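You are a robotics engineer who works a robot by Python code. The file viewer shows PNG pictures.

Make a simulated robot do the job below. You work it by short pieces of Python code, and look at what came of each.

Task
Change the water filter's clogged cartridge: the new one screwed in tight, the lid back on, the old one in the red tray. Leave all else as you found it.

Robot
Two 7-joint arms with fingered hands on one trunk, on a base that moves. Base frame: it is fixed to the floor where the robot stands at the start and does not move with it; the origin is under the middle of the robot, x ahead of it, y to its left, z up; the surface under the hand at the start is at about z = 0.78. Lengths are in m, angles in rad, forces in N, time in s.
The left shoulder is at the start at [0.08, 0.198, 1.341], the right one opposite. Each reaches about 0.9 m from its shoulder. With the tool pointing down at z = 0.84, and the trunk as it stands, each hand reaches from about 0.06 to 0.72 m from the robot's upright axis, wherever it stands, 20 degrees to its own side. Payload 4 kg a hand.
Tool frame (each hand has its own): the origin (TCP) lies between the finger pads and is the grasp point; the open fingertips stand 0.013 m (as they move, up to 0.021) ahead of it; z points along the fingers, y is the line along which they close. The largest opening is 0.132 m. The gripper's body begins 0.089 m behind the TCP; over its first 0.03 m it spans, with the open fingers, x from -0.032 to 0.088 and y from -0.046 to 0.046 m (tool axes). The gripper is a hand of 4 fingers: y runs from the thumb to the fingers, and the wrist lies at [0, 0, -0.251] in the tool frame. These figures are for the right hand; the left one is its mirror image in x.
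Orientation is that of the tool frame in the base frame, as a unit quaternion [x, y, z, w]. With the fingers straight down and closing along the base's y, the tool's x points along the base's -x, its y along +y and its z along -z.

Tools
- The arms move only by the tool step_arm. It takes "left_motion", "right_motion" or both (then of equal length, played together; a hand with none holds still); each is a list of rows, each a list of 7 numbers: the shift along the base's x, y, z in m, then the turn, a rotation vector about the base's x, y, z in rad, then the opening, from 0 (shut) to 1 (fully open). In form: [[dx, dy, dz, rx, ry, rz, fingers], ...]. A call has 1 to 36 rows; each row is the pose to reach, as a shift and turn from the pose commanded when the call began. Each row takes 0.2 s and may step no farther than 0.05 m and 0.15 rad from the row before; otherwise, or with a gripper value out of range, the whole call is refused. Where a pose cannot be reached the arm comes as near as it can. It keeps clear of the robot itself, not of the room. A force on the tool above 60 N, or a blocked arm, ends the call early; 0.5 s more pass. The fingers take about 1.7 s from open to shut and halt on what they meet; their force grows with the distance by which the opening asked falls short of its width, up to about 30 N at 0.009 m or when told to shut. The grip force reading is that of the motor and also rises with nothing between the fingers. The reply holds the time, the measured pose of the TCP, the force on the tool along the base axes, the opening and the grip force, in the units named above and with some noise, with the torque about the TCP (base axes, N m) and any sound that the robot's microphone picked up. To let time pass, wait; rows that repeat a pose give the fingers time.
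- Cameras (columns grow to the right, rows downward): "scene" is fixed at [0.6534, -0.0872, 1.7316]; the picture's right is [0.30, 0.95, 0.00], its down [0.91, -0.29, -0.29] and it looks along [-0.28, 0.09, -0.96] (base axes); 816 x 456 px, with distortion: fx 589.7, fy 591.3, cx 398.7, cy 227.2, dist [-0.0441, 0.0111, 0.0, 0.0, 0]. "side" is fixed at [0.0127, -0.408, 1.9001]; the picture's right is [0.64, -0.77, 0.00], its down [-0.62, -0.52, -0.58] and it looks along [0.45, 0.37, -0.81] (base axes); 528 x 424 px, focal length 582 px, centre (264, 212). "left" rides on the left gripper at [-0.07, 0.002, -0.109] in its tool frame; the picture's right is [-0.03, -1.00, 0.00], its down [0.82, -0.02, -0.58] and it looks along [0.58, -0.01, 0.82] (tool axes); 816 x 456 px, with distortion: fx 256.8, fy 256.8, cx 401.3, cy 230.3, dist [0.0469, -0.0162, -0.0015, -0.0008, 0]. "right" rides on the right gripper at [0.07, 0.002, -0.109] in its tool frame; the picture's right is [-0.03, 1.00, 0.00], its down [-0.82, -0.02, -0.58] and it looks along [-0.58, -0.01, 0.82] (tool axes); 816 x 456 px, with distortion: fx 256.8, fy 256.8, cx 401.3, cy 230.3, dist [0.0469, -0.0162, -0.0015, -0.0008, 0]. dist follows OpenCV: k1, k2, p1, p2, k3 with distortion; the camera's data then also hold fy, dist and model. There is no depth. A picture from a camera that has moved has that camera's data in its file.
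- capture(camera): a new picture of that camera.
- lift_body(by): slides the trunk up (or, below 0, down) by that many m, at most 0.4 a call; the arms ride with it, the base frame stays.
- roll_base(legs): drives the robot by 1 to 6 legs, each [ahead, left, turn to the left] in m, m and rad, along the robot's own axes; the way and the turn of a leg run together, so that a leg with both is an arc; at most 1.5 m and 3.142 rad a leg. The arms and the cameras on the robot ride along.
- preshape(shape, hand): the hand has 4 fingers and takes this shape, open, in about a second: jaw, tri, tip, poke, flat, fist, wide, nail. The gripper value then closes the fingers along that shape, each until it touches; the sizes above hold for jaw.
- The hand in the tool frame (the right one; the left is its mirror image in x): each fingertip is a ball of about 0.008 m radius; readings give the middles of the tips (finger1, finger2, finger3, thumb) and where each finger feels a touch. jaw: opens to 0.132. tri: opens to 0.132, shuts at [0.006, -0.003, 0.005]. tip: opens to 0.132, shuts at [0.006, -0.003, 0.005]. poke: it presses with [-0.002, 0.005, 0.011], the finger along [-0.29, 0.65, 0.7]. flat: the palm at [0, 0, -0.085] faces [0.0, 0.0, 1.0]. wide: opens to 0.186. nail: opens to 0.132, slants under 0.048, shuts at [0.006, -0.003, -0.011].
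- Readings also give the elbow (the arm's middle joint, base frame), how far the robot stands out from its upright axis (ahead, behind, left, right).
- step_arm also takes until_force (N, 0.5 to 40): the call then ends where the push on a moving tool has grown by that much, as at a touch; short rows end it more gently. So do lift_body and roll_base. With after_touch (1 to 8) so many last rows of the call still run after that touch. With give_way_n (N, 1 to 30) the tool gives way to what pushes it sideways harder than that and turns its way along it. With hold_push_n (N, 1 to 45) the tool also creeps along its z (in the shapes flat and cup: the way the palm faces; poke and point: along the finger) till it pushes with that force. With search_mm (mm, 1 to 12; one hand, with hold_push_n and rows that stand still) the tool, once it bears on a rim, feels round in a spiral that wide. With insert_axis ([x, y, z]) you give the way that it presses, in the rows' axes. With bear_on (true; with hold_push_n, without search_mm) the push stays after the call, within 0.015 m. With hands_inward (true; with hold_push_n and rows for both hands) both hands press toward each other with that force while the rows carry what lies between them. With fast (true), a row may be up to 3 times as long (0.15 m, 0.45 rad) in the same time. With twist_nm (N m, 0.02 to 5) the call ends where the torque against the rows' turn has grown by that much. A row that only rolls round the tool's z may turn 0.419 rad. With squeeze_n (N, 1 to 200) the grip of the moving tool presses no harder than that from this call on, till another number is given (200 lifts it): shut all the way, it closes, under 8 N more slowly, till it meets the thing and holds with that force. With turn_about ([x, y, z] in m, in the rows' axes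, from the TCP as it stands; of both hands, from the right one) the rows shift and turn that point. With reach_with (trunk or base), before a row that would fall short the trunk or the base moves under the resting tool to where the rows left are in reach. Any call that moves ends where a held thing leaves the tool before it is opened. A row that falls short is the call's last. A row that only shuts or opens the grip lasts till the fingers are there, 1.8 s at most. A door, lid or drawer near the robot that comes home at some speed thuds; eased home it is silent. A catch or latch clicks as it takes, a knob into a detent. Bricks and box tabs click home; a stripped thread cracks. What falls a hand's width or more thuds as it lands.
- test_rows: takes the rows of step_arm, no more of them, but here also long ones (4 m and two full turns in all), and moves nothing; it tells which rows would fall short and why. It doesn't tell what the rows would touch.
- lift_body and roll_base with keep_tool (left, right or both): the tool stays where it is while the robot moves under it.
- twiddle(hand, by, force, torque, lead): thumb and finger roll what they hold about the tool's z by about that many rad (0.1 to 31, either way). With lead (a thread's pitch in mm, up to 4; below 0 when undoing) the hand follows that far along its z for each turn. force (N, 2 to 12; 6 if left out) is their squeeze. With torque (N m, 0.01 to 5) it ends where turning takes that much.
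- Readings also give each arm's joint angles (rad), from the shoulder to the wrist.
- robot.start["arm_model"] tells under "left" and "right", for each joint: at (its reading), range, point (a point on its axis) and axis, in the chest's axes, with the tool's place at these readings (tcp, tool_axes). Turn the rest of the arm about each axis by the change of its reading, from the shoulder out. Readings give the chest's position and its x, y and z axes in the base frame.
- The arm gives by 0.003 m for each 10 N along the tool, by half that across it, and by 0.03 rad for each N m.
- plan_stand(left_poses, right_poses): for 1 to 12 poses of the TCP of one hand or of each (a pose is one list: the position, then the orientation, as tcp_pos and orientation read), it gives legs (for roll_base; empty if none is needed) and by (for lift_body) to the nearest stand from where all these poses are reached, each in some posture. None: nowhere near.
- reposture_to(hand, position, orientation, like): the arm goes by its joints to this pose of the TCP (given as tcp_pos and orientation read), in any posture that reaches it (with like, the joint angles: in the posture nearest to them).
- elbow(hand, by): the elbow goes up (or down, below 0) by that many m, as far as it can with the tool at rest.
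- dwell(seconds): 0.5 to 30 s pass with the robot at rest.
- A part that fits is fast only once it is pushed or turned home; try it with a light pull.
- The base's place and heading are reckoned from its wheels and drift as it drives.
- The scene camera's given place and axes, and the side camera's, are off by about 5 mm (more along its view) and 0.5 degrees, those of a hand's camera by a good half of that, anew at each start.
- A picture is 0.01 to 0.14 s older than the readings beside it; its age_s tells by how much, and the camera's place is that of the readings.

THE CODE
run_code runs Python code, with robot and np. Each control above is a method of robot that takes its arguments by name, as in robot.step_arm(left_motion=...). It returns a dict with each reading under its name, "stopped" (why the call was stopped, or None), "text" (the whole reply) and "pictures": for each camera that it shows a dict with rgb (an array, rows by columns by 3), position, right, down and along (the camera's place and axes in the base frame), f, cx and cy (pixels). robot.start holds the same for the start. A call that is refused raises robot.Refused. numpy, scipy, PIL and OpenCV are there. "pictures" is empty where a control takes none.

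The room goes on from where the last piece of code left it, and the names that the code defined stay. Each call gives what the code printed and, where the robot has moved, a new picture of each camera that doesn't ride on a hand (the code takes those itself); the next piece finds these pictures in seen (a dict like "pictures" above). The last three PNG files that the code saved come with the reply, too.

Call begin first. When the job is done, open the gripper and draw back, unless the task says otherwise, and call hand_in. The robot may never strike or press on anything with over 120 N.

Request:
begin()

```text
The code runs in /workdir/runs/start0.
time: 0.0
left_tcp_pos: [0.3525, 0.1633, 0.9868]
left_orientation: [0.0, 1.0, 0.0, 0.0]
left_wrist_force: [-0.6, -0.3, 0.3]
left_moment: [0.0, -0.01, 0.0]
left_finger_gap: 0.1319
left_grip_force: 0.0
left_shape: jaw
left_fingertips: [[-0.0182, 0.0745, 0.0051], [0.0184, 0.0738, 0.0055], [0.0182, -0.0741, 0.0048], [-0.0176, -0.0742, 0.0051]]
left_joint angles: [-0.126, -1.025, 1.644, 1.403, 1.965, 2.73, -2.621]
left_elbow: [0.0651, 0.2017, 1.1395]
right_tcp_pos: [0.3632, -0.139, 0.9865]
right_orientation: [0.0, 1.0, 0.001, 0.0]
right_wrist_force: [0.9, 0.6, 1.1]
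right_moment: [-0.04, -0.01, 0.0]
right_finger_gap: 0.132
right_grip_force: 0.0
right_shape: jaw
right_fingertips: [[0.0182, 0.0739, 0.0043], [-0.018, 0.0741, 0.0043], [-0.0173, -0.0744, 0.0054], [0.0177, -0.0737, 0.0049]]
right_joint angles: [-0.202, -0.906, 1.581, 1.382, 1.866, 2.841, 0.497]
right_elbow: [0.0822, -0.1975, 1.1284]
trunk travel left (down, up): [-0.75, 0.09]
robot x, y, heading: [-0.001, -0.0008, 0.001]
stands out: [0.447, 0.275, 0.275, 0.287]
chest position: [-0.0008, 0.0003, 1.3407]
chest axes: [[1.0, 0.0, -0.0008], [0.0, 1.0, 0.0], [0.0008, 0.0, 1.0]]
at 0 s; pictures: scene, side
```

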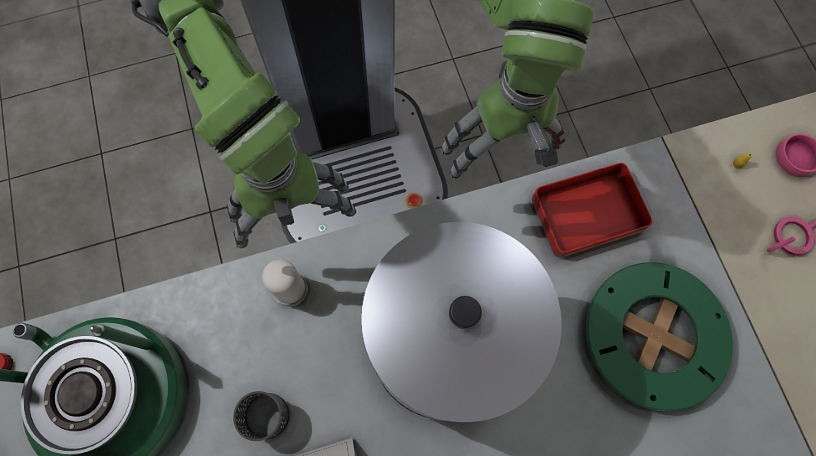

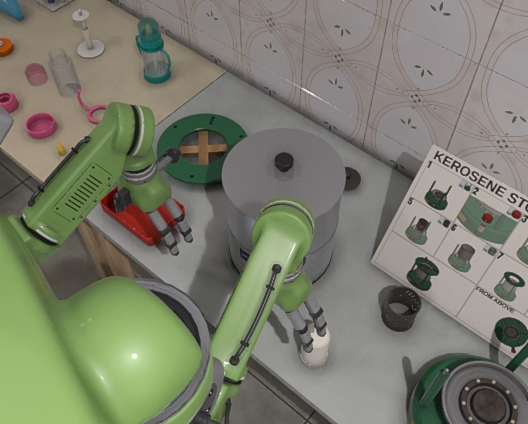

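```python
import numpy as np, cv2
from PIL import Image
print(robot.start.keys())
print(robot.start['arm_model'])
def save(p,name,scale=2,crop=None):
    im=p['rgb']
    if crop is not None:
        x0,y0,x1,y1=crop; im=im[y0:y1,x0:x1]
    im=cv2.resize(np.ascontiguousarray(im),None,fx=scale,fy=scale,interpolation=cv2.INTER_CUBIC)
    Image.fromarray(im).save(name)
P0=robot.start['pictures']
for k,v in P0.items(): print(k,{a:b for a,b in v.items() if a!='rgb'})
L=robot.capture(camera='left'); R=robot.capture(camera='right')
print(L['text'])
print(L['pictures']['left'].keys())
save(P0['scene'],'a.png',2)
save(L['pictures']['left'],'b.png',2)
save(R['pictures']['right'],'c.png',2)
```

```text
dict_keys(['stopped', 'text', 'time', 'left_tcp_pos', 'left_orientation', 'left_wrist_force', 'left_moment', 'left_finger_gap', 'left_grip_force', 'left_shape', 'left_fingertips', 'left_joint angles', 'left_elbow', 'right_tcp_pos', 'right_orientation', 'right_wrist_force', 'right_moment', 'right_finger_gap', 'right_grip_force', 'right_shape', 'right_fingertips', 'right_joint angles', 'right_elbow', 'trunk travel left (down, up)', 'robot x, y, heading', 'stands out', 'chest position', 'chest axes', 'pictures', 'arm_model'])
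{'left': {'at': [-0.12497, -1.02433, 1.64462, 1.40307, 1.96576, 2.73039, -2.62166], 'range': [[-1.8675, 1.8675], [-1.15192, 2.16421], [-0.45379, 1.65806], [0.03491, 2.56563], [-2.86234, 2.86234], [-2.86234, 2.86234], [-3.00197, 3.00197]], 'point': [[0.0789, 0.1975, 0.1003], [0.0789, 0.1975, 0.0002], [-0.0634, 0.2154, -0.0872], [0.0627, 0.1996, -0.2028], [0.1654, 0.1867, -0.1924], [0.3505, 0.1634, -0.1016], [0.3506, 0.1634, -0.1716]], 'axis': [[-0.0008, 0.0, 1.0], [-0.1246, -0.9922, -0.0001], [-0.1246, -0.9922, -0.0001], [-0.1246, -0.9922, -0.0001], [-0.892, 0.112, -0.4379], [-0.7519, 0.4302, 0.4996], [-0.0008, -0.0001, 1.0]], 'slides': [False, False, False, False, False, False, False], 'tcp': [0.3507, 0.1634, -0.3529], 'tool_axes': [[-1.0, 0.0, -0.0008], [0.0, 1.0, 0.0001], [0.0008, 0.0001, -1.0]]}, 'right': {'at': [-0.20246, -0.9067, 1.58057, 1.38178, 1.86523, 2.8407, 0.49672], 'range': [[-1.8675, 1.8675], [-1.15192, 2.16421], [-0.45379, 1.65806], [0.03491, 2.56563], [-2.86234, 2.86234], [-2.86234, 2.86234], [-3.00197, 3.00197]], 'point': [[0.0789, -0.1976, 0.1002], [0.0789, -0.1976, 0.0002], [-0.0505, -0.2242, -0.1034], [0.0798, -0.1974, -0.2121], [0.1809, -0.1767, -0.1984], [0.3606, -0.1397, -0.1015], [0.3607, -0.1397, -0.1715]], 'axis': [[0.0008, 0.0, -1.0], [0.2011, -0.9796, 0.0001], [0.2011, -0.9796, 0.0001], [0.2011, -0.9796, 0.0001], [0.8663, 0.1779, 0.4667], [0.7616, 0.4128, -0.4995], [0.0008, 0.0001, -1.0]], 'slides': [False, False, False, False, False, False, False], 'tcp': [0.3608, -0.1397, -0.3529], 'tool_axes': [[-1.0, -0.0001, -0.0008], [-0.0001, 1.0, 0.0001], [0.0008, 0.0001, -1.0]]}}
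scene {'position': array([ 0.6534, -0.0872,  1.7316]), 'right': array([0.2999, 0.954 , 0.    ]), 'down': array([ 0.9121, -0.2867, -0.2931]), 'along': array([-0.2796,  0.0879, -0.9561]), 'f': 589.7, 'cx': 398.7, 'cy': 227.2, 'fy': 591.3, 'dist': array([-0.0441,  0.0111,  0.    ,  0.    ,  0.    ]), 'model': 'radial', 'age_s': 0.015}
right {'position': array([ 0.291 , -0.1375,  1.0953]), 'right': array([ 2.600e-02,  9.997e-01, -6.000e-04]), 'down': array([ 0.8166, -0.0208,  0.5767]), 'along': array([ 0.5766, -0.0155, -0.8169]), 'f': 256.8, 'cx': 401.3, 'cy': 230.3, 'fy': 256.8, 'dist': array([ 0.0469, -0.0162, -0.0015, -0.0008,  0.    ]), 'model': 'radial', 'age_s': 0.025}
left {'position': array([0.4221, 0.1659, 1.0951]), 'right': array([ 0.0271, -0.9997,  0.001 ]), 'down': array([-0.8148, -0.0216,  0.5793]), 'along': array([-0.5791, -0.0165, -0.8151]), 'f': 256.8, 'cx': 401.3, 'cy': 230.3, 'fy': 256.8, 'dist': array([ 0.0469, -0.0162, -0.0015, -0.0008,  0.    ]), 'model': 'radial', 'age_s': 0.031}
side {'position': array([ 0.0127, -0.408 ,  1.9001]), 'right': array([ 0.6433, -0.7656,  0.    ]), 'down': array([-0.6223, -0.5229, -0.5824]), 'along': array([ 0.4459,  0.3747, -0.8129]), 'f': 582.5, 'cx': 264.0, 'cy': 212.0, 'age_s': 0.049}
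taken
dict_keys(['position', 'right', 'down', 'along', 'f', 'cx', 'cy', 'fy', 'dist', 'model', 'age_s', 'rgb'])
at 0 s; pictures: a.png, b.png, c.png
```

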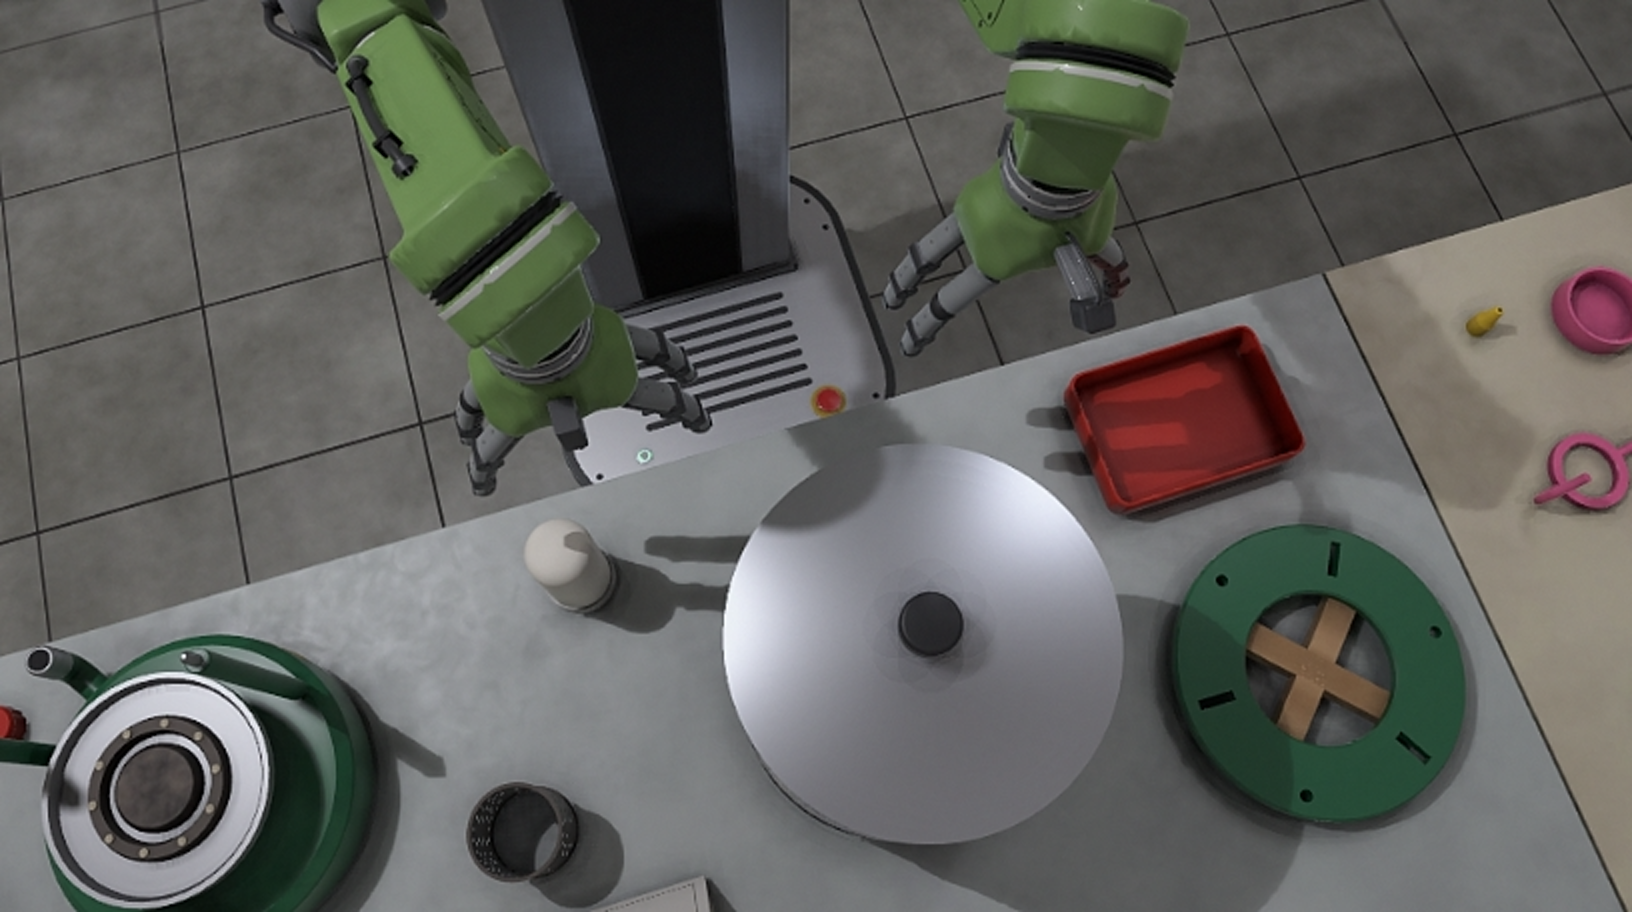

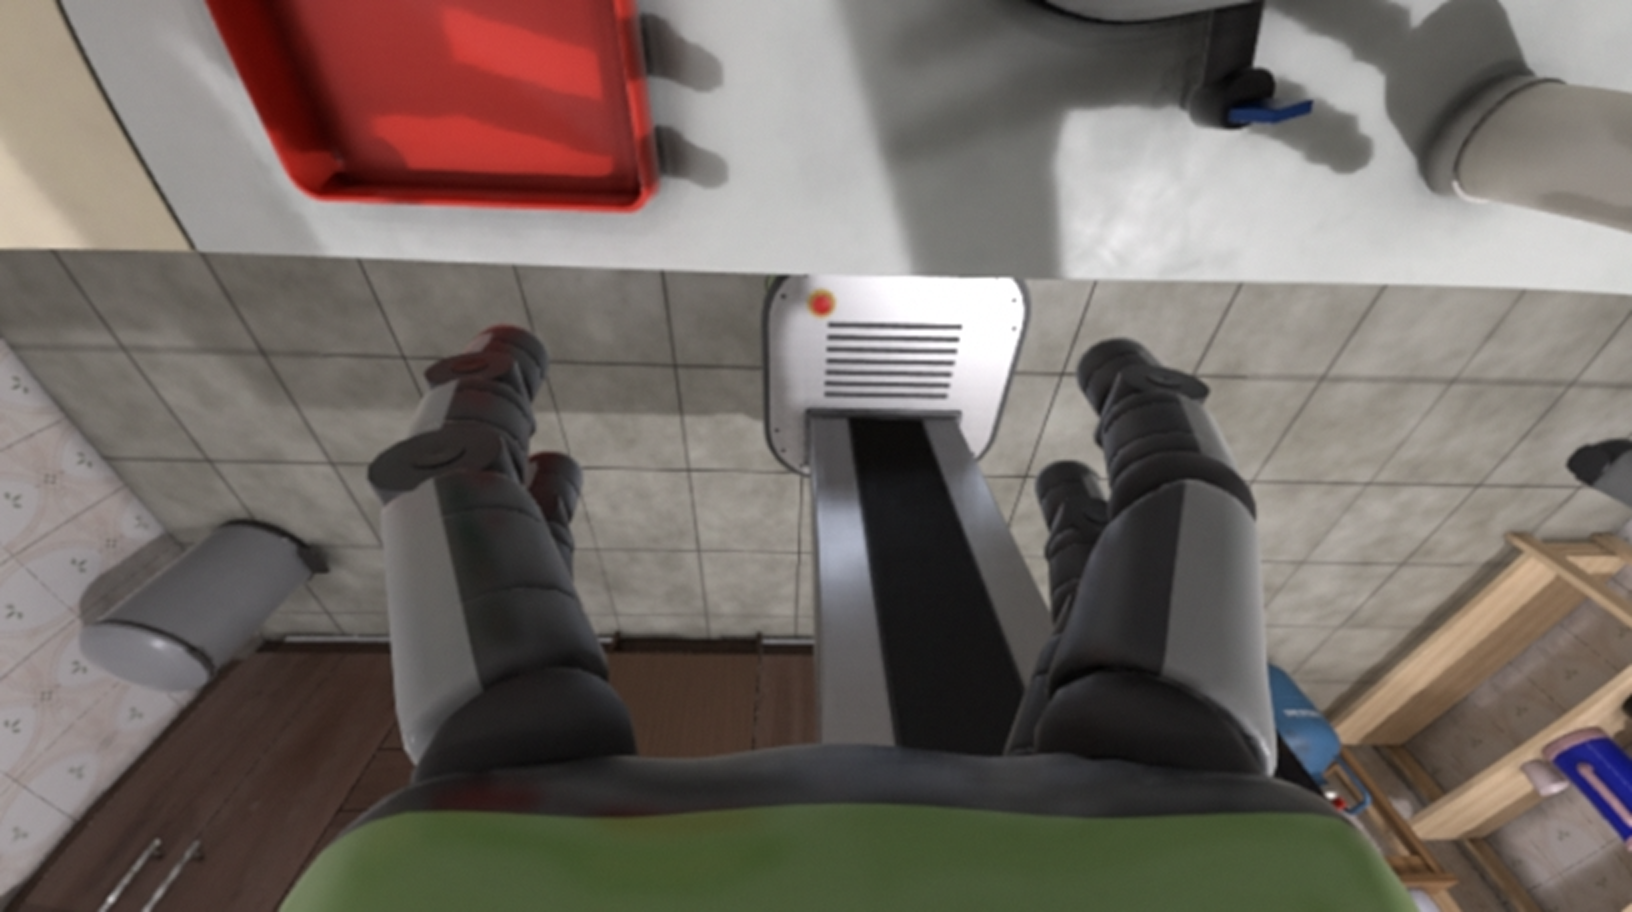

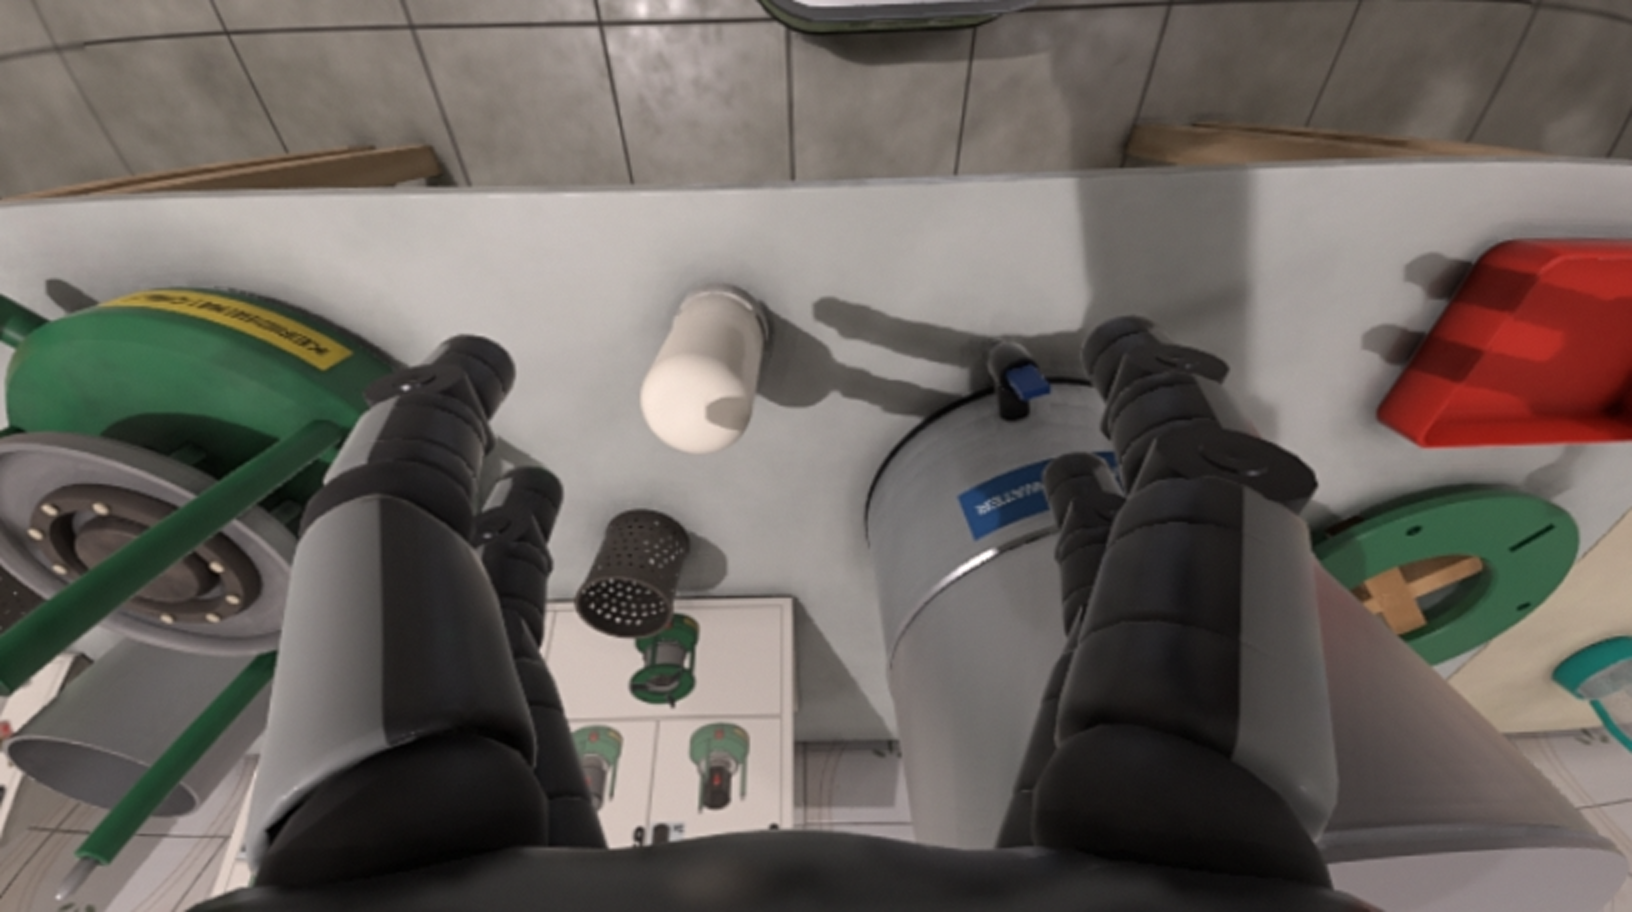

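```python
from scipy.spatial.transform import Rotation as Rot
def ray(p,u,v):
    fx=p['f']; fy=p.get('fy',fx)
    K=np.array([[fx,0,p['cx']],[0,fy,p['cy']],[0,0,1.]])
    d=p.get('dist',None)
    if d is None: x=(u-p['cx'])/fx; y=(v-p['cy'])/fy
    else:
        x,y=cv2.undistortPointsIter(np.array([[[u,v]]],float),K,np.array(d,float),None,None,(3,100,1e-9))[0,0]
    r=np.array(p['right'])*x+np.array(p['down'])*y+np.array(p['along'])
    return np.array(p['position'],float), r/np.linalg.norm(r)
def onz(p,u,v,z):
    o,r=ray(p,u,v); return o+r*(z-o[2])/r[2]
def proj(p,X):
    X=np.atleast_2d(X)-np.array(p['position'])
    c=np.stack([X@p['right'],X@p['down'],X@p['along']],1)
    fx=p['f']; fy=p.get('fy',fx)
    x=c[:,0]/c[:,2]; y=c[:,1]/c[:,2]
    d=p.get('dist',None)
    if d is not None:
        k1,k2,p1,p2,k3=d; r2=x*x+y*y; s=1+k1*r2+k2*r2**2+k3*r2**3
        x,y=x*s+2*p1*x*y+p2*(r2+2*x*x), y*s+p1*(r2+2*y*y)+2*p2*x*y
    return np.stack([fx*x+p['cx'],fy*y+p['cy']],1)
def tri(obs):
    A=np.zeros((3,3));b=np.zeros(3);rs=[]
    for p,u,v in obs:
        o,r=ray(p,u,v);M=np.eye(3)-np.outer(r,r);A+=M;b+=M@o;rs.append((o,M))
    X=np.linalg.solve(A,b)
    return X,[round(float(np.linalg.norm(M@(X-o))),4) for o,M in rs]
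np.set_printoptions(precision=4,suppress=True)
S=P0['scene'];D=P0['side'];R0=R['pictures']['right'];L0=L['pictures']['left']
print('knob',tri([(S,465.3,311.6),(D,284,160)]))
print('new top',tri([(S,279,275),(R0,349,202)]))
print('new base',onz(S,294,290,0.78),onz(R0,362,163,0.78))
for uv in [(532,190),(625,162),(653,222),(559,257)]: print('tray',onz(S,*uv,0.81))
for uv in [(0,329),(300,241),(662,137),(815,450)]: print('edge',onz(S,*uv,0.78))
for uv in [(361,320),(562,322),(462,222),(462,422)]: print('lid',onz(S,*uv,1.05))
save(D,'a.png',3)
save(D,'b.png',5,(200,100,400,380))
```

```text
knob (array([0.5773, 0.0157, 1.0803]), [0.002, 0.002])
new top (array([ 0.4177, -0.1982,  0.8634]), [0.0037, 0.0037])
new base [ 0.426  -0.1954  0.78  ] [ 0.4083 -0.1904  0.78  ]
tray [0.3888 0.2294 0.81  ]
tray [0.389  0.4001 0.81  ]
tray [0.5013 0.401  0.81  ]
tray [0.5094 0.2295 0.81  ]
edge [ 0.3453 -0.673   0.78  ]
edge [ 0.3485 -0.1649  0.78  ]
edge [0.3558 0.4999 0.78  ]
edge [0.9113 0.5069 0.78  ]
lid [ 0.5477 -0.0996  1.05  ]
lid [0.6199 0.1214 1.05  ]
lid [0.4708 0.0507 1.05  ]
lid [ 0.6889 -0.0251  1.05  ]
at 0 s; pictures: a.png, b.png
```

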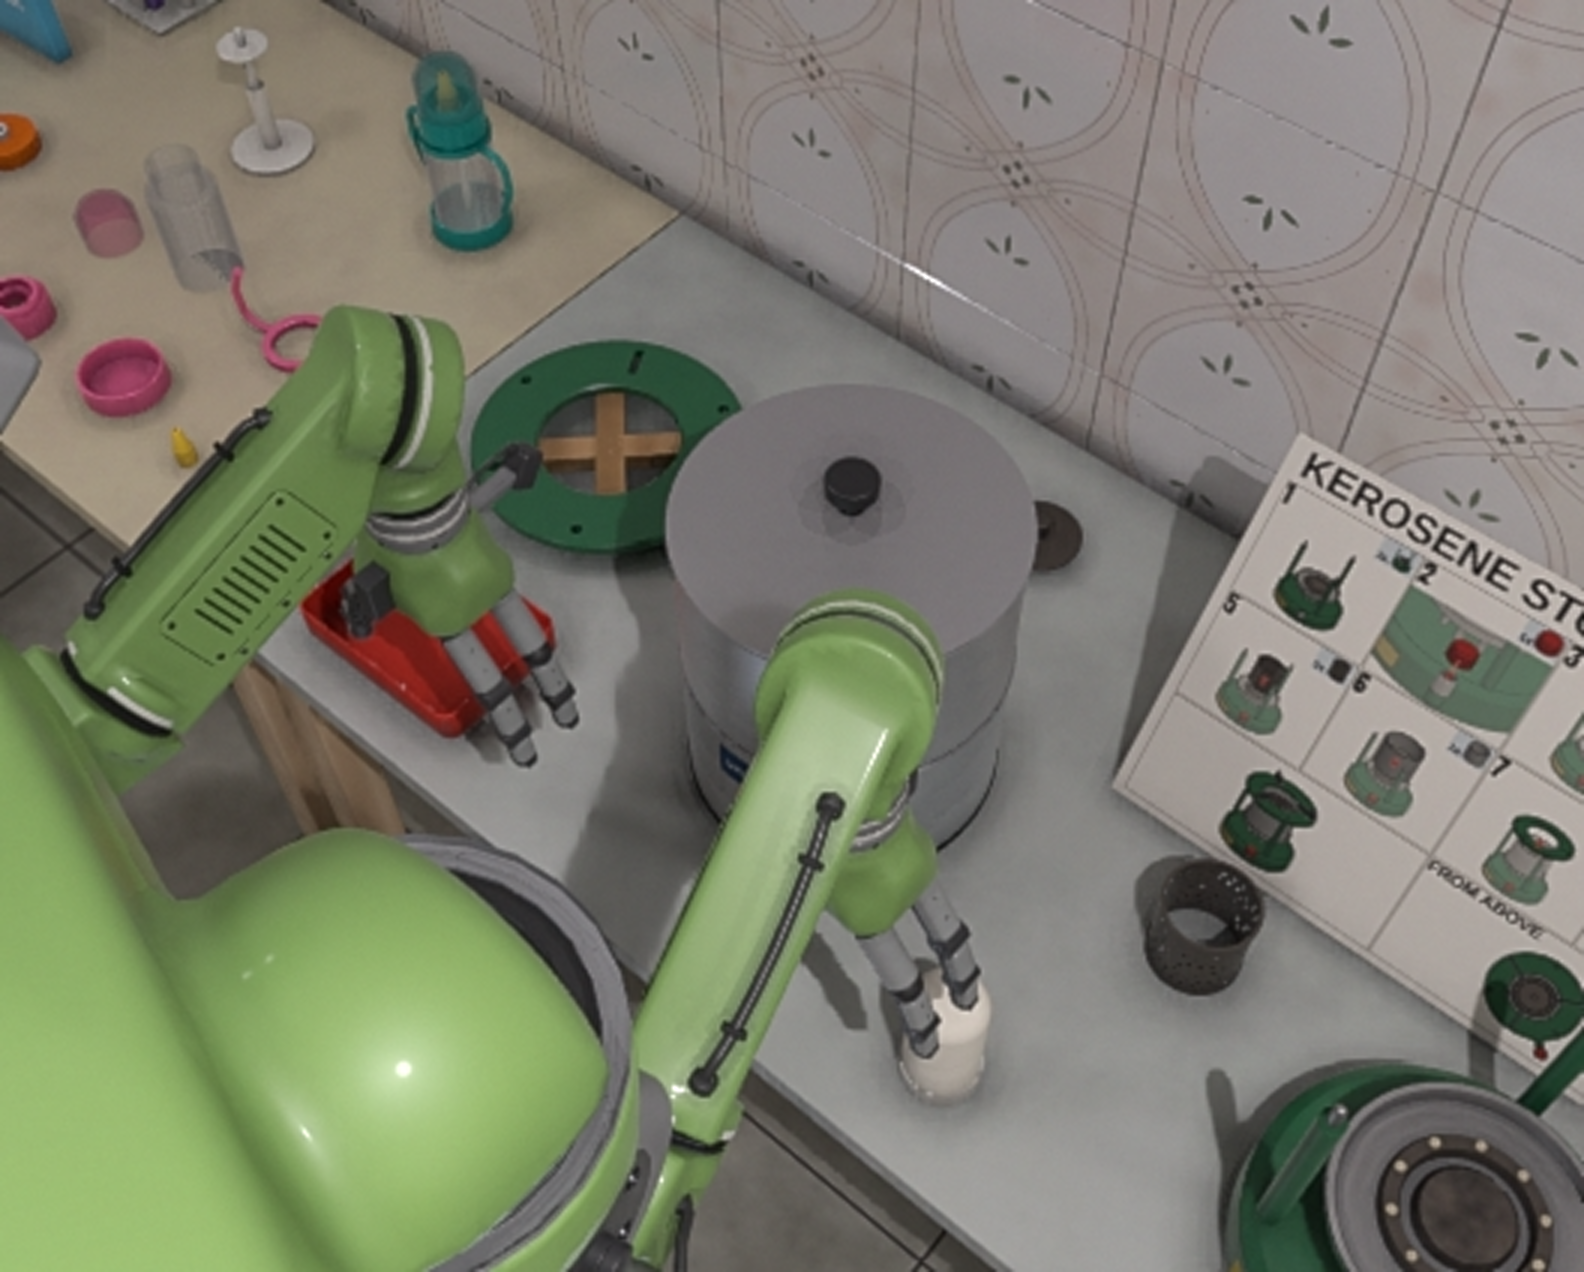

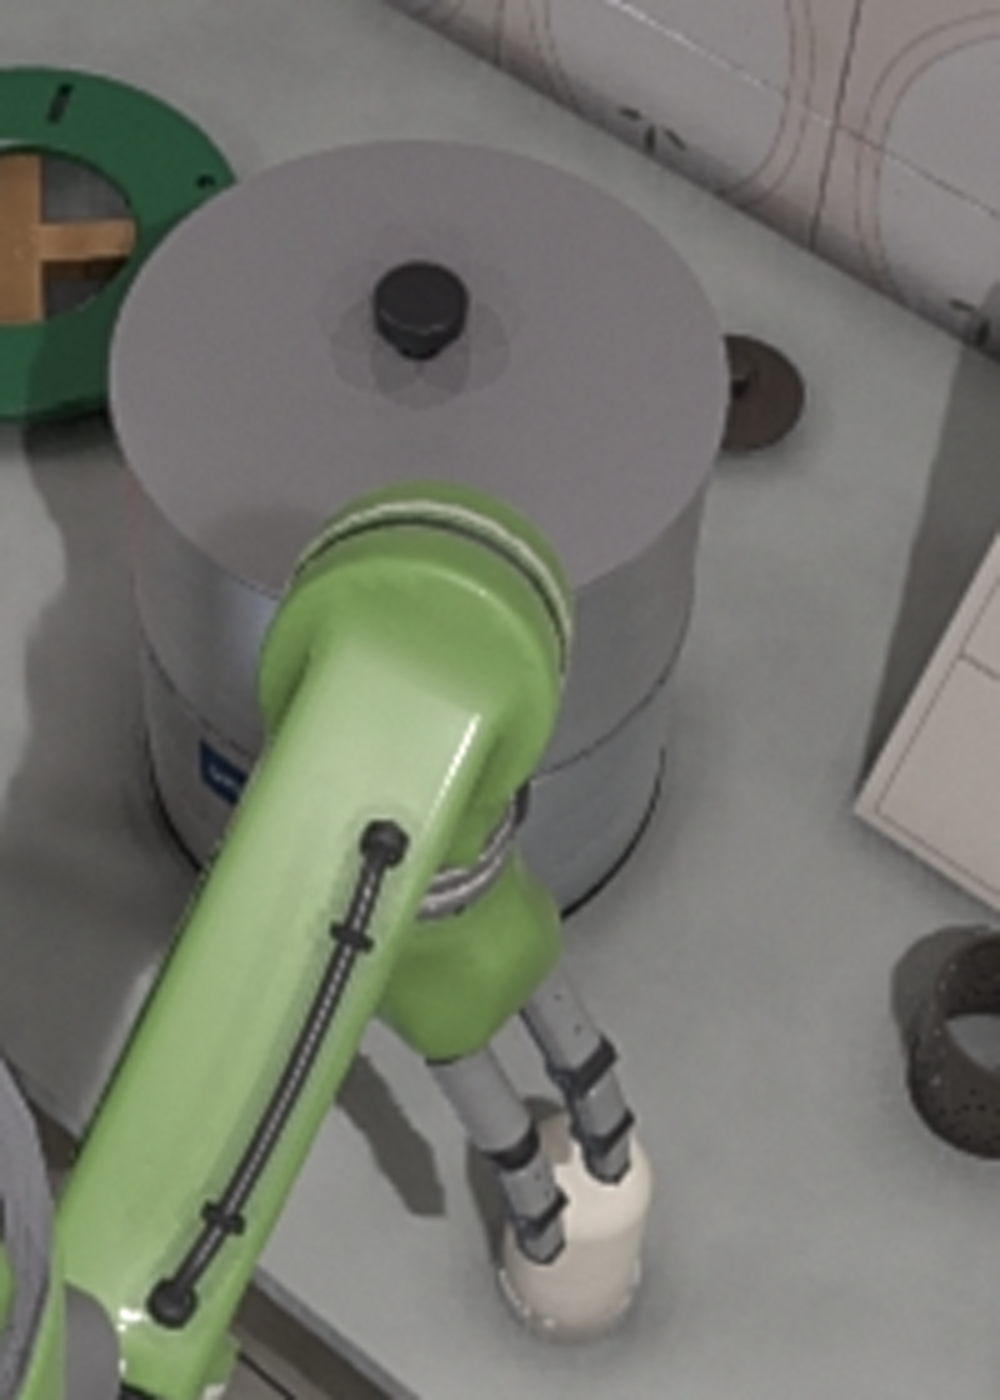

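```python
def ortho(p,z,xr=(0.3,1.0),yr=(-0.7,0.7),res=0.001,grid=0.1):
    xs=np.arange(xr[1],xr[0],-res); ys=np.arange(yr[1],yr[0],-res)
    X,Y=np.meshgrid(xs,ys,indexing='ij')
    uv=proj(p,np.stack([X.ravel(),Y.ravel(),np.full(X.size,z)],1)).astype(np.float32)
    im=cv2.remap(p['rgb'],uv[:,0].reshape(X.shape),uv[:,1].reshape(X.shape),cv2.INTER_CUBIC)
    im=np.ascontiguousarray(im)
    if grid:
        for x in np.arange(np.ceil(xr[0]/grid)*grid,xr[1],grid):
            r=int(round((xr[1]-x)/res)); cv2.line(im,(0,r),(im.shape[1],r),(255,255,0),1); cv2.putText(im,'%.2f'%x,(2,r-2),0,0.45,(255,255,0))
        for y in np.arange(np.ceil(yr[0]/grid)*grid,yr[1],grid):
            c=int(round((yr[1]-y)/res)); cv2.line(im,(c,0),(c,im.shape[0]),(255,255,0),1); cv2.putText(im,'%.2f'%y,(c+2,12),0,0.45,(255,255,0))
    return im
Image.fromarray(ortho(S,0.78)).save('a.png')
Image.fromarray(ortho(D,0.78)).save('b.png')
for h,y0,x0 in (('left',0.1633,0.3525),('right',-0.139,0.3632)):
  for z in (1.0,1.08,1.15,1.22):
    r=robot.test_rows(**{h+'_motion':[[0,0,z-0.987,0,0,0,1],[0.578-x0,0.013-y0,z-0.987,0,0,0,1]]})
    print(h,z,r['text'])
```

```text
left 1.0 every row is in reach
left fingertips at the last pose, as now bent (base frame): [[0.595, 0.087, 0.995], [0.559, 0.087, 0.995], [0.559, -0.061, 0.995], [0.595, -0.061, 0.995]]
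left 1.08 left hand would fall short: row 1, 2 (row 1: joint 3, 6 at its end (1 is at the shoulder); short by 0.08 m and 0.0 rad; another posture of the arm reaches the last pose; with reach_with the robot looks for a place from which the rows are in reach)
left fingertips at the last pose, as now bent (base frame): [[0.595, 0.087, 1.075], [0.559, 0.087, 1.075], [0.559, -0.061, 1.075], [0.595, -0.061, 1.075]]
left 1.15 left hand would fall short: row 1, 2 (row 1: joint 3, 6 at its end (1 is at the shoulder); short by 0.15 m and 0.0 rad; another posture of the arm reaches the last pose; with reach_with the robot looks for a place from which the rows are in reach)
left fingertips at the last pose, as now bent (base frame): [[0.595, 0.087, 1.145], [0.559, 0.087, 1.145], [0.559, -0.061, 1.145], [0.595, -0.061, 1.145]]
left 1.22 left hand would fall short: row 1, 2 (row 1: joint 3, 6 at its end (1 is at the shoulder); short by 0.22 m and 0.0 rad; the last pose is in reach with the trunk moved by 0.05 m; with reach_with the robot looks for a place from which the rows are in reach)
left fingertips at the last pose, as now bent (base frame): [[0.595, 0.087, 1.215], [0.559, 0.087, 1.215], [0.559, -0.061, 1.215], [0.595, -0.061, 1.215]]
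right 1.0 every row is in reach
right fingertips at the last pose, as now bent (base frame): [[0.558, 0.086, 0.995], [0.594, 0.086, 0.995], [0.594, -0.062, 0.995], [0.558, -0.062, 0.995]]
right 1.08 right hand would fall short: row 1, 2 (row 1: joint 3, 6 at its end (1 is at the shoulder); short by 0.08 m and 0.0 rad; another posture of the arm reaches the last pose; with reach_with the robot looks for a place from which the rows are in reach)
right fingertips at the last pose, as now bent (base frame): [[0.558, 0.086, 1.075], [0.594, 0.086, 1.075], [0.594, -0.062, 1.075], [0.558, -0.062, 1.075]]
right 1.15 right hand would fall short: row 1, 2 (row 1: joint 3, 6 at its end (1 is at the shoulder); short by 0.15 m and 0.0 rad; another posture of the arm reaches the last pose; with reach_with the robot looks for a place from which the rows are in reach)
right fingertips at the last pose, as now bent (base frame): [[0.558, 0.086, 1.145], [0.594, 0.086, 1.145], [0.594, -0.062, 1.145], [0.558, -0.062, 1.145]]
right 1.22 right hand would fall short: row 1, 2 (row 1: joint 3, 6 at its end (1 is at the shoulder); short by 0.22 m and 0.0 rad; the last pose is in reach with the trunk moved by 0.05 m; with reach_with the robot looks for a place from which the rows are in reach)
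right fingertips at the last pose, as now bent (base frame): [[0.558, 0.086, 1.215], [0.594, 0.086, 1.215], [0.594, -0.062, 1.215], [0.558, -0.062, 1.215]]
at 0 s; pictures: scene, side, a.png, b.png
```

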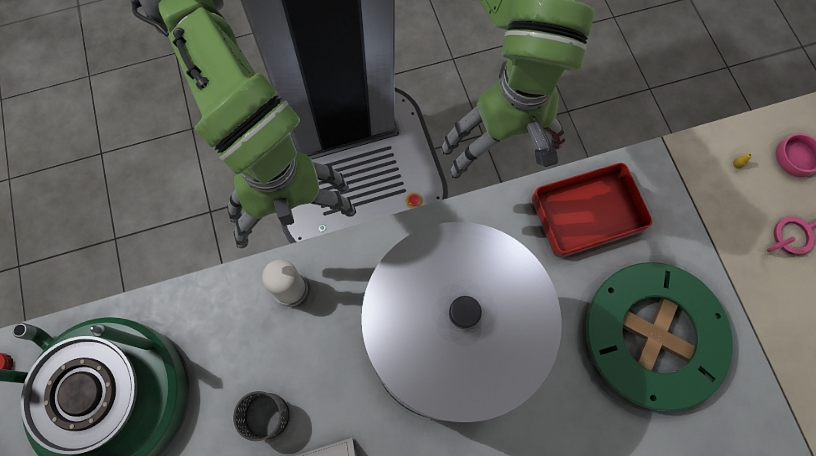

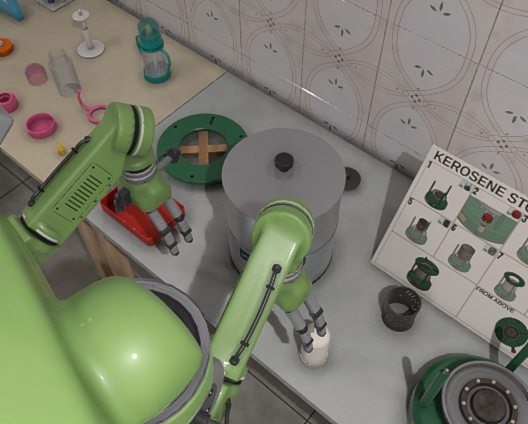

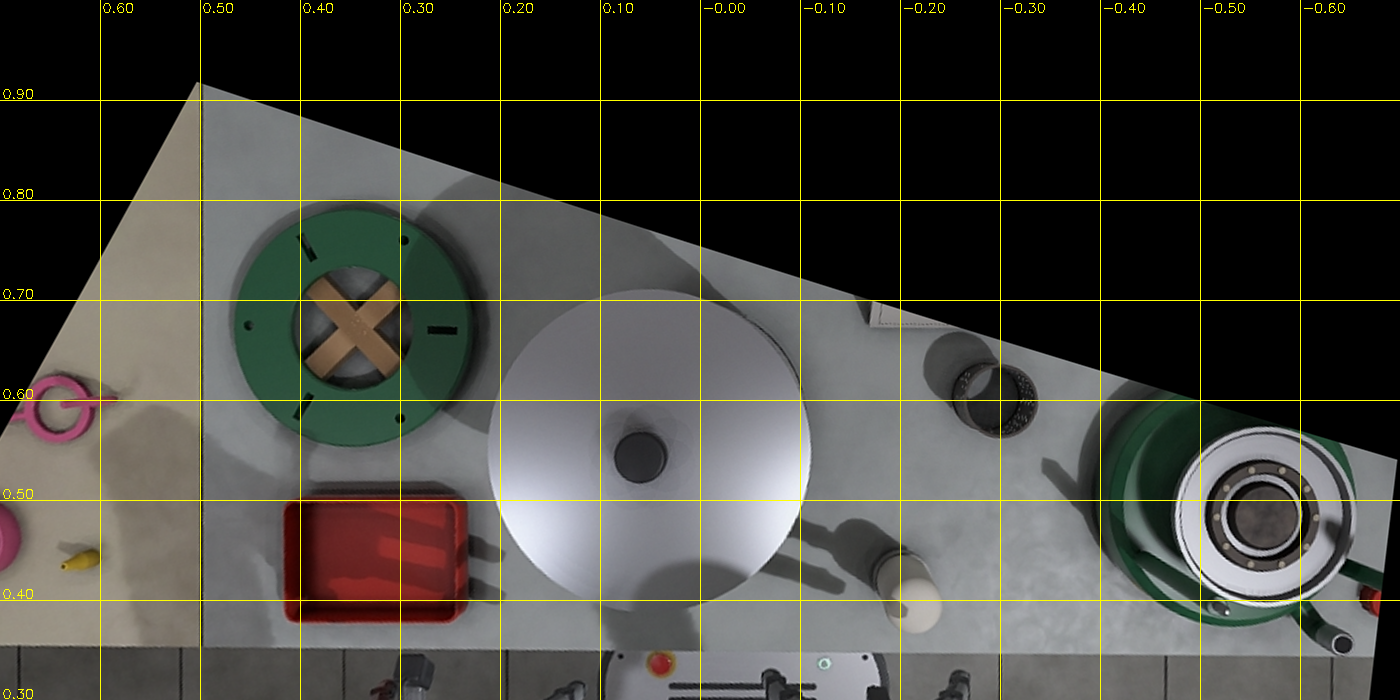

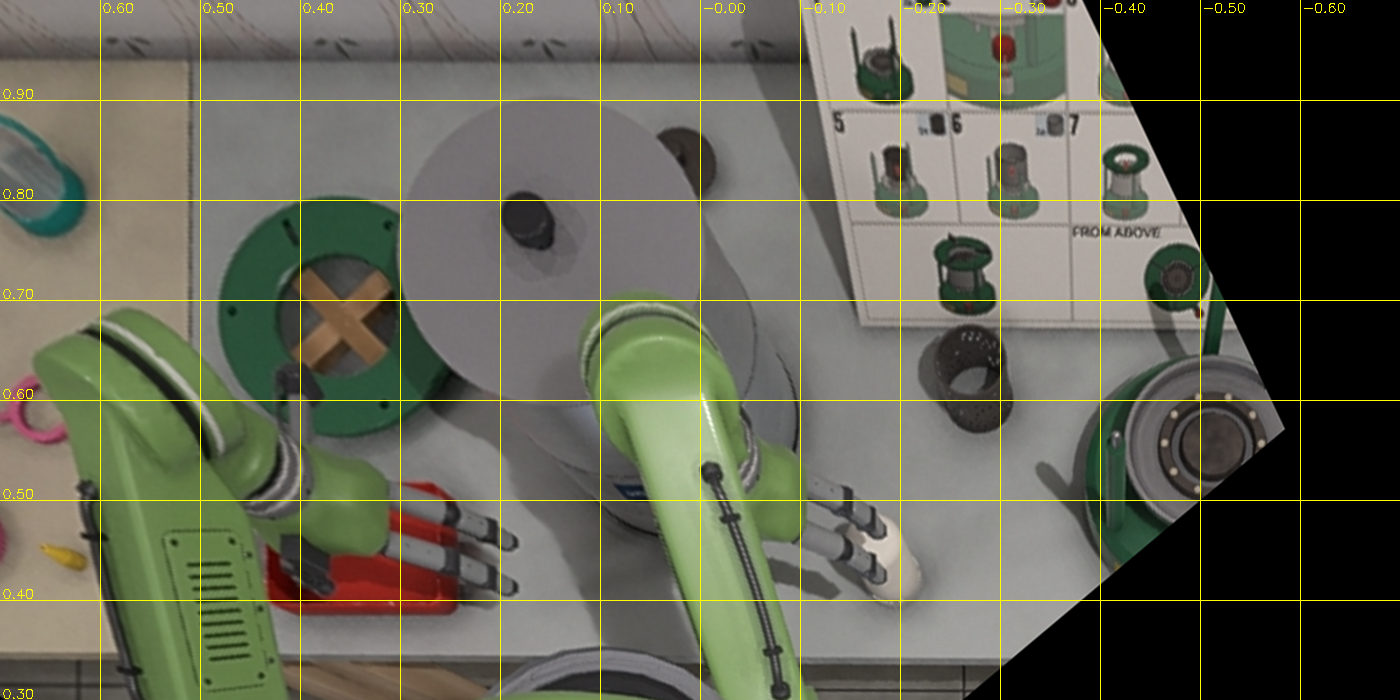

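```python
st={'r':robot.start}
G={'left':1.0,'right':1.0}
def upd(r,show=True,hands=('left','right')):
    st['r']=r
    if show:
        print('t',r.get('time'),'stopped:',r.get('stopped'))
        for h in hands:
            if h+'_tcp_pos' in r:
                print(' ',h,'p',r[h+'_tcp_pos'],'q',r[h+'_orientation'],'F',r[h+'_wrist_force'],'M',r[h+'_moment'],'gap',r[h+'_finger_gap'],'gf',r[h+'_grip_force'],'\n    j',r[h+'_joint angles'])
        for l in r['text'].split('\n'):
            k=l.split(':')[0]
            if not any(k.endswith(s) for s in ('time','tcp_pos','orientation','wrist_force','_moment','finger_gap','grip_force','_shape','fingertips','joint angles','elbow','(down, up)','heading','stands out','chest position','chest axes')): print('   *',l)
    return r
def pose(h):
    r=st['r']; return np.array(r[h+'_tcp_pos'],float),Rot.from_quat(r[h+'_orientation'])
DOWN=Rot.from_quat([0,1,0,0])
def down(yaw): return Rot.from_rotvec([0,0,yaw])*DOWN
def rows_to(h,pos=None,rot=None,g=None,step=0.03,astep=0.12,n=None,rv=None):
    p,q=pose(h)
    d=np.zeros(3) if pos is None else np.array(pos,float)-p
    if rv is None: rv=np.zeros(3) if rot is None else (rot*q.inv()).as_rotvec()
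    rv=np.array(rv,float)
    if n is None: n=max(1,int(np.ceil(max(np.linalg.norm(d)/step,np.linalg.norm(rv)/astep))))
    gg=G[h] if g is None else g
    return [list(map(float,np.r_[d*(i+1)/n,rv*(i+1)/n,gg])) for i in range(n)]
def mv(h,pos=None,rot=None,g=None,step=0.03,astep=0.12,hold=0,test=True,rv=None,show=True,**kw):
    rows=rows_to(h,pos,rot,g,step,astep,rv=rv); rows+= [rows[-1]]*hold
    if test:
        t=robot.test_rows(**{h+'_motion':rows})['text']
        if 'every row is in reach' not in t: print('NOT MOVED',t); return None
    if g is not None: G[h]=g
    return upd(robot.step_arm(**{h+'_motion':rows},**kw),show,(h,))
def rel(h,d=(0,0,0),rv=(0,0,0),**kw):
    return mv(h,pose(h)[0]+np.array(d),rv=rv,**kw)
def cap(c): return robot.capture(camera=c)['pictures'][c]
r=upd(robot.lift_body(by=0.085))
print(r['text'])
for h in ('left','right'):
  s=1 if h=='left' else -1
  for tgt in ([0.45,0.2*s,1.15],[0.5,0.2*s,1.2],[0.578,0.013,1.15],[0.578,0.013,1.25],[0.578,0.013,0.98]):
    print(h,tgt,robot.test_rows(**{h+'_motion':rows_to(h,tgt,n=4)})['text'].split('\n')[0])
```

```text
t 1.5 stopped: None
  left p [0.3519, 0.1632, 1.0713] q [0.0, 1.0, 0.0, -0.001] F [-0.9, -0.1, -0.5] M [-0.03, -0.01, 0.04] gap 0.1319 gf 0.1 
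    j [-0.126, -1.04, 1.674, 1.388, 1.972, 2.724, -2.615]
  right p [0.3625, -0.1387, 1.0713] q [0.0, 1.0, 0.001, -0.001] F [-0.1, -0.8, 1.5] M [0.01, 0.04, -0.04] gap 0.132 gf 0.1 
    j [-0.202, -0.92, 1.609, 1.363, 1.873, 2.834, 0.504]
time: 1.5
left_tcp_pos: [0.3519, 0.1632, 1.0713]
left_orientation: [0.0, 1.0, 0.0, -0.001]
left_wrist_force: [-0.9, -0.1, -0.5]
left_moment: [-0.03, -0.01, 0.04]
left_finger_gap: 0.1319
left_grip_force: 0.1
left_shape: jaw
left_fingertips: [[-0.0182, 0.0745, 0.0051], [0.0184, 0.0738, 0.0055], [0.0182, -0.0741, 0.0048], [-0.0176, -0.0742, 0.0051]]
left_joint angles: [-0.126, -1.04, 1.674, 1.388, 1.972, 2.724, -2.615]
left_elbow: [0.0627, 0.2001, 1.2228]
right_tcp_pos: [0.3625, -0.1387, 1.0713]
right_orientation: [0.0, 1.0, 0.001, -0.001]
right_wrist_force: [-0.1, -0.8, 1.5]
right_moment: [0.01, 0.04, -0.04]
right_finger_gap: 0.132
right_grip_force: 0.1
right_shape: jaw
right_fingertips: [[0.0182, 0.0739, 0.0043], [-0.018, 0.0741, 0.0043], [-0.0173, -0.0744, 0.0054], [0.0177, -0.0737, 0.0049]]
right_joint angles: [-0.202, -0.92, 1.609, 1.363, 1.873, 2.834, 0.504]
right_elbow: [0.0816, -0.1967, 1.2118]
trunk travel left (down, up): [-0.835, 0.005]
robot x, y, heading: [-0.001, -0.0008, 0.001]
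stands out: [0.447, 0.275, 0.275, 0.288]
chest position: [0.0009, -0.0003, 1.4216]
chest axes: [[1.0, 0.0, -0.0006], [0.0, 1.0, 0.0], [0.0006, 0.0, 1.0]]
left [0.45, 0.2, 1.15] left hand would fall short: row 1, 2, 3, 4 (row 1: joint 3, 6 at its end (1 is at the shoulder); short by 0.01 m and 0.0 rad; no clear posture reaches the last pose from here; it does with the base -0.071 m ahead and 0.071 to the left; it does with the tool turned by [0.192, -0.192, 0.0] rad about the base axes; with reach_with the robot looks for a place from which the rows are in reach)
left [0.5, 0.2, 1.2] left hand would fall short: row 1, 2, 3, 4 (row 1: joint 3, 6 at its end (1 is at the shoulder); short by 0.027 m and 0.0 rad; no clear posture reaches the last pose from here; it does with the base -0.071 m ahead and 0.071 to the left; it does with the tool turned by [0.367, -0.367, 0.0] rad about the base axes; with reach_with the robot looks for a place from which the rows are in reach)
left [0.578, 0.013, 1.15] every row is in reach
left [0.578, 0.013, 1.25] left hand would fall short: row 1, 2, 3, 4 (row 1: joint 3, 6 at its end (1 is at the shoulder); short by 0.055 m and 0.0 rad; another posture of the arm reaches the last pose; with reach_with the robot looks for a place from which the rows are in reach)
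left [0.578, 0.013, 0.98] every row is in reach
right [0.45, -0.2, 1.15] right hand would fall short: row 1, 2, 3, 4 (row 1: joint 3, 6 at its end (1 is at the shoulder); short by 0.009 m and 0.0 rad; no clear posture reaches the last pose from here; it does with the base -0.071 m ahead and 0.071 to the left; it does with the tool turned by [0.192, -0.192, 0.0] rad about the base axes; with reach_with the robot looks for a place from which the rows are in reach)
right [0.5, -0.2, 1.2] right hand would fall short: row 1, 2, 3, 4 (row 1: joint 3, 6 at its end (1 is at the shoulder); short by 0.026 m and 0.0 rad; no clear posture reaches the last pose from here; it does with the base -0.071 m ahead and 0.071 to the left; it does with the tool turned by [0.367, -0.367, 0.0] rad about the base axes; with reach_with the robot looks for a place from which the rows are in reach)
right [0.578, 0.013, 1.15] every row is in reach
right [0.578, 0.013, 1.25] right hand would fall short: row 1, 2, 3, 4 (row 1: joint 3, 6 at its end (1 is at the shoulder); short by 0.051 m and 0.0 rad; another posture of the arm reaches the last pose; with reach_with the robot looks for a place from which the rows are in reach)
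right [0.578, 0.013, 0.98] every row is in reach
at 2 s; pictures: scene, side
```

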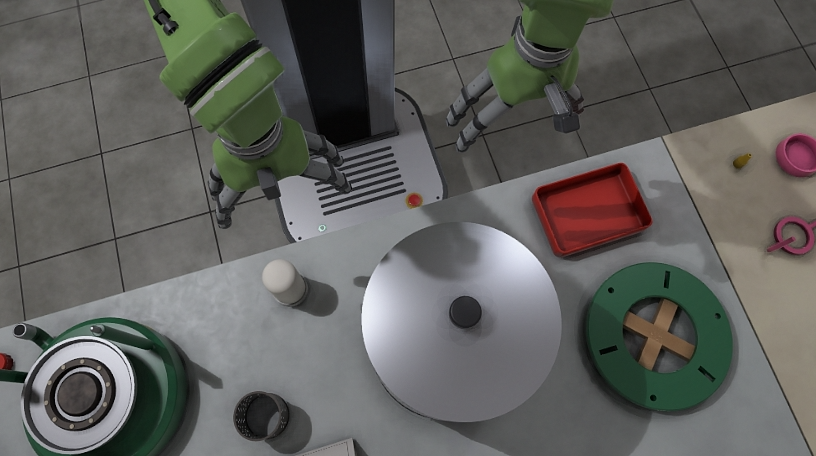

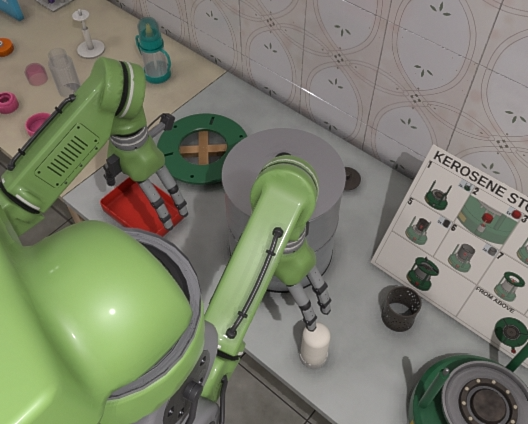

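```python
AM=robot.start['arm_model']
def fk(h,q,chest=None):
    m=AM[h]; Rm=np.eye(3); t=np.zeros(3); pts=[]
    for i in range(7):
        a=np.array(m['axis'][i]); a=a/np.linalg.norm(a); p=np.array(m['point'][i])
        pts.append(Rm@p+t)
        Ri=Rot.from_rotvec(a*(q[i]-m['at'][i])).as_matrix()
        t=Rm@(p-Ri@p)+t; Rm=Rm@Ri
    c=np.array(st['r']['chest position'] if chest is None else chest)
    return Rm@np.array(m['tcp'])+t+c, Rot.from_matrix(Rm@np.array(m['tool_axes']).T), np.array(pts)+c
from scipy.optimize import least_squares
def ik(h,pos,rot,q0=None,chest=None,margin=0.02):
    rg=np.array(AM[h]['range']); lo=rg[:,0]+margin; hi=rg[:,1]-margin
    q0=np.clip(np.array(st['r'][h+'_joint angles'] if q0 is None else q0),lo+1e-4,hi-1e-4)
    def f(q):
        p,R_,_=fk(h,q,chest); return np.r_[p-pos,0.3*(R_*rot.inv()).as_rotvec(),1e-3*(q-q0)]
    s=least_squares(f,q0,bounds=(lo,hi)); return s.x,np.linalg.norm(s.fun[:6])
print(fk('right',st['r']['right_joint angles'])[0])
for rad in (0.28,0.32,0.36,0.4,0.45,0.5,0.54,0.6,0.65,0.7):
    best=None;q=None
    for z in np.arange(1.0,1.45,0.02):
        q,e=ik('right',np.array([0.079+rad,-0.1975,z]),DOWN,q)
        if e<0.002: best=(round(z,2),q.round(2))
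        elif best: break
    print(rad,best)
save(seen['side'],'a.png',8,(280,300,350,390))
save(seen['scene'],'b.png',8,(245,240,345,330))
save(cap('right'),'c.png',2)
```

```text
[ 0.3618 -0.1398  1.0714]
0.28 (np.float64(1.06), array([-0.  , -0.98,  1.6 ,  1.39,  1.98,  2.71,  0.41]))
0.32 (np.float64(1.08), array([-0.  , -0.78,  1.64,  1.2 ,  1.86,  2.84,  0.29]))
0.36 (np.float64(1.08), array([-0.  , -0.59,  1.63,  0.99,  1.95,  2.75,  0.38]))
0.4 (np.float64(1.1), array([-0.  , -0.37,  1.62,  0.79,  1.92,  2.78,  0.35]))
0.45 (np.float64(1.14), array([-0.  , -0.05,  1.58,  0.52,  1.9 ,  2.81,  0.33]))
0.5 (np.float64(1.22), array([-0.  ,  0.42,  1.52,  0.12,  1.87,  2.84,  0.3 ]))
0.54 (np.float64(1.26), array([-0.  ,  0.75,  1.25,  0.06,  1.87,  2.84,  0.3 ]))
0.6 (np.float64(1.42), array([-0.  ,  1.98, -0.21,  0.28,  1.86,  2.84,  0.29]))
0.65 (np.float64(1.18), array([-0.  ,  1.58, -0.21,  0.33,  2.43,  2.1 ,  0.85]))
0.7 None
at 2 s; pictures: a.png, b.png, c.png
```

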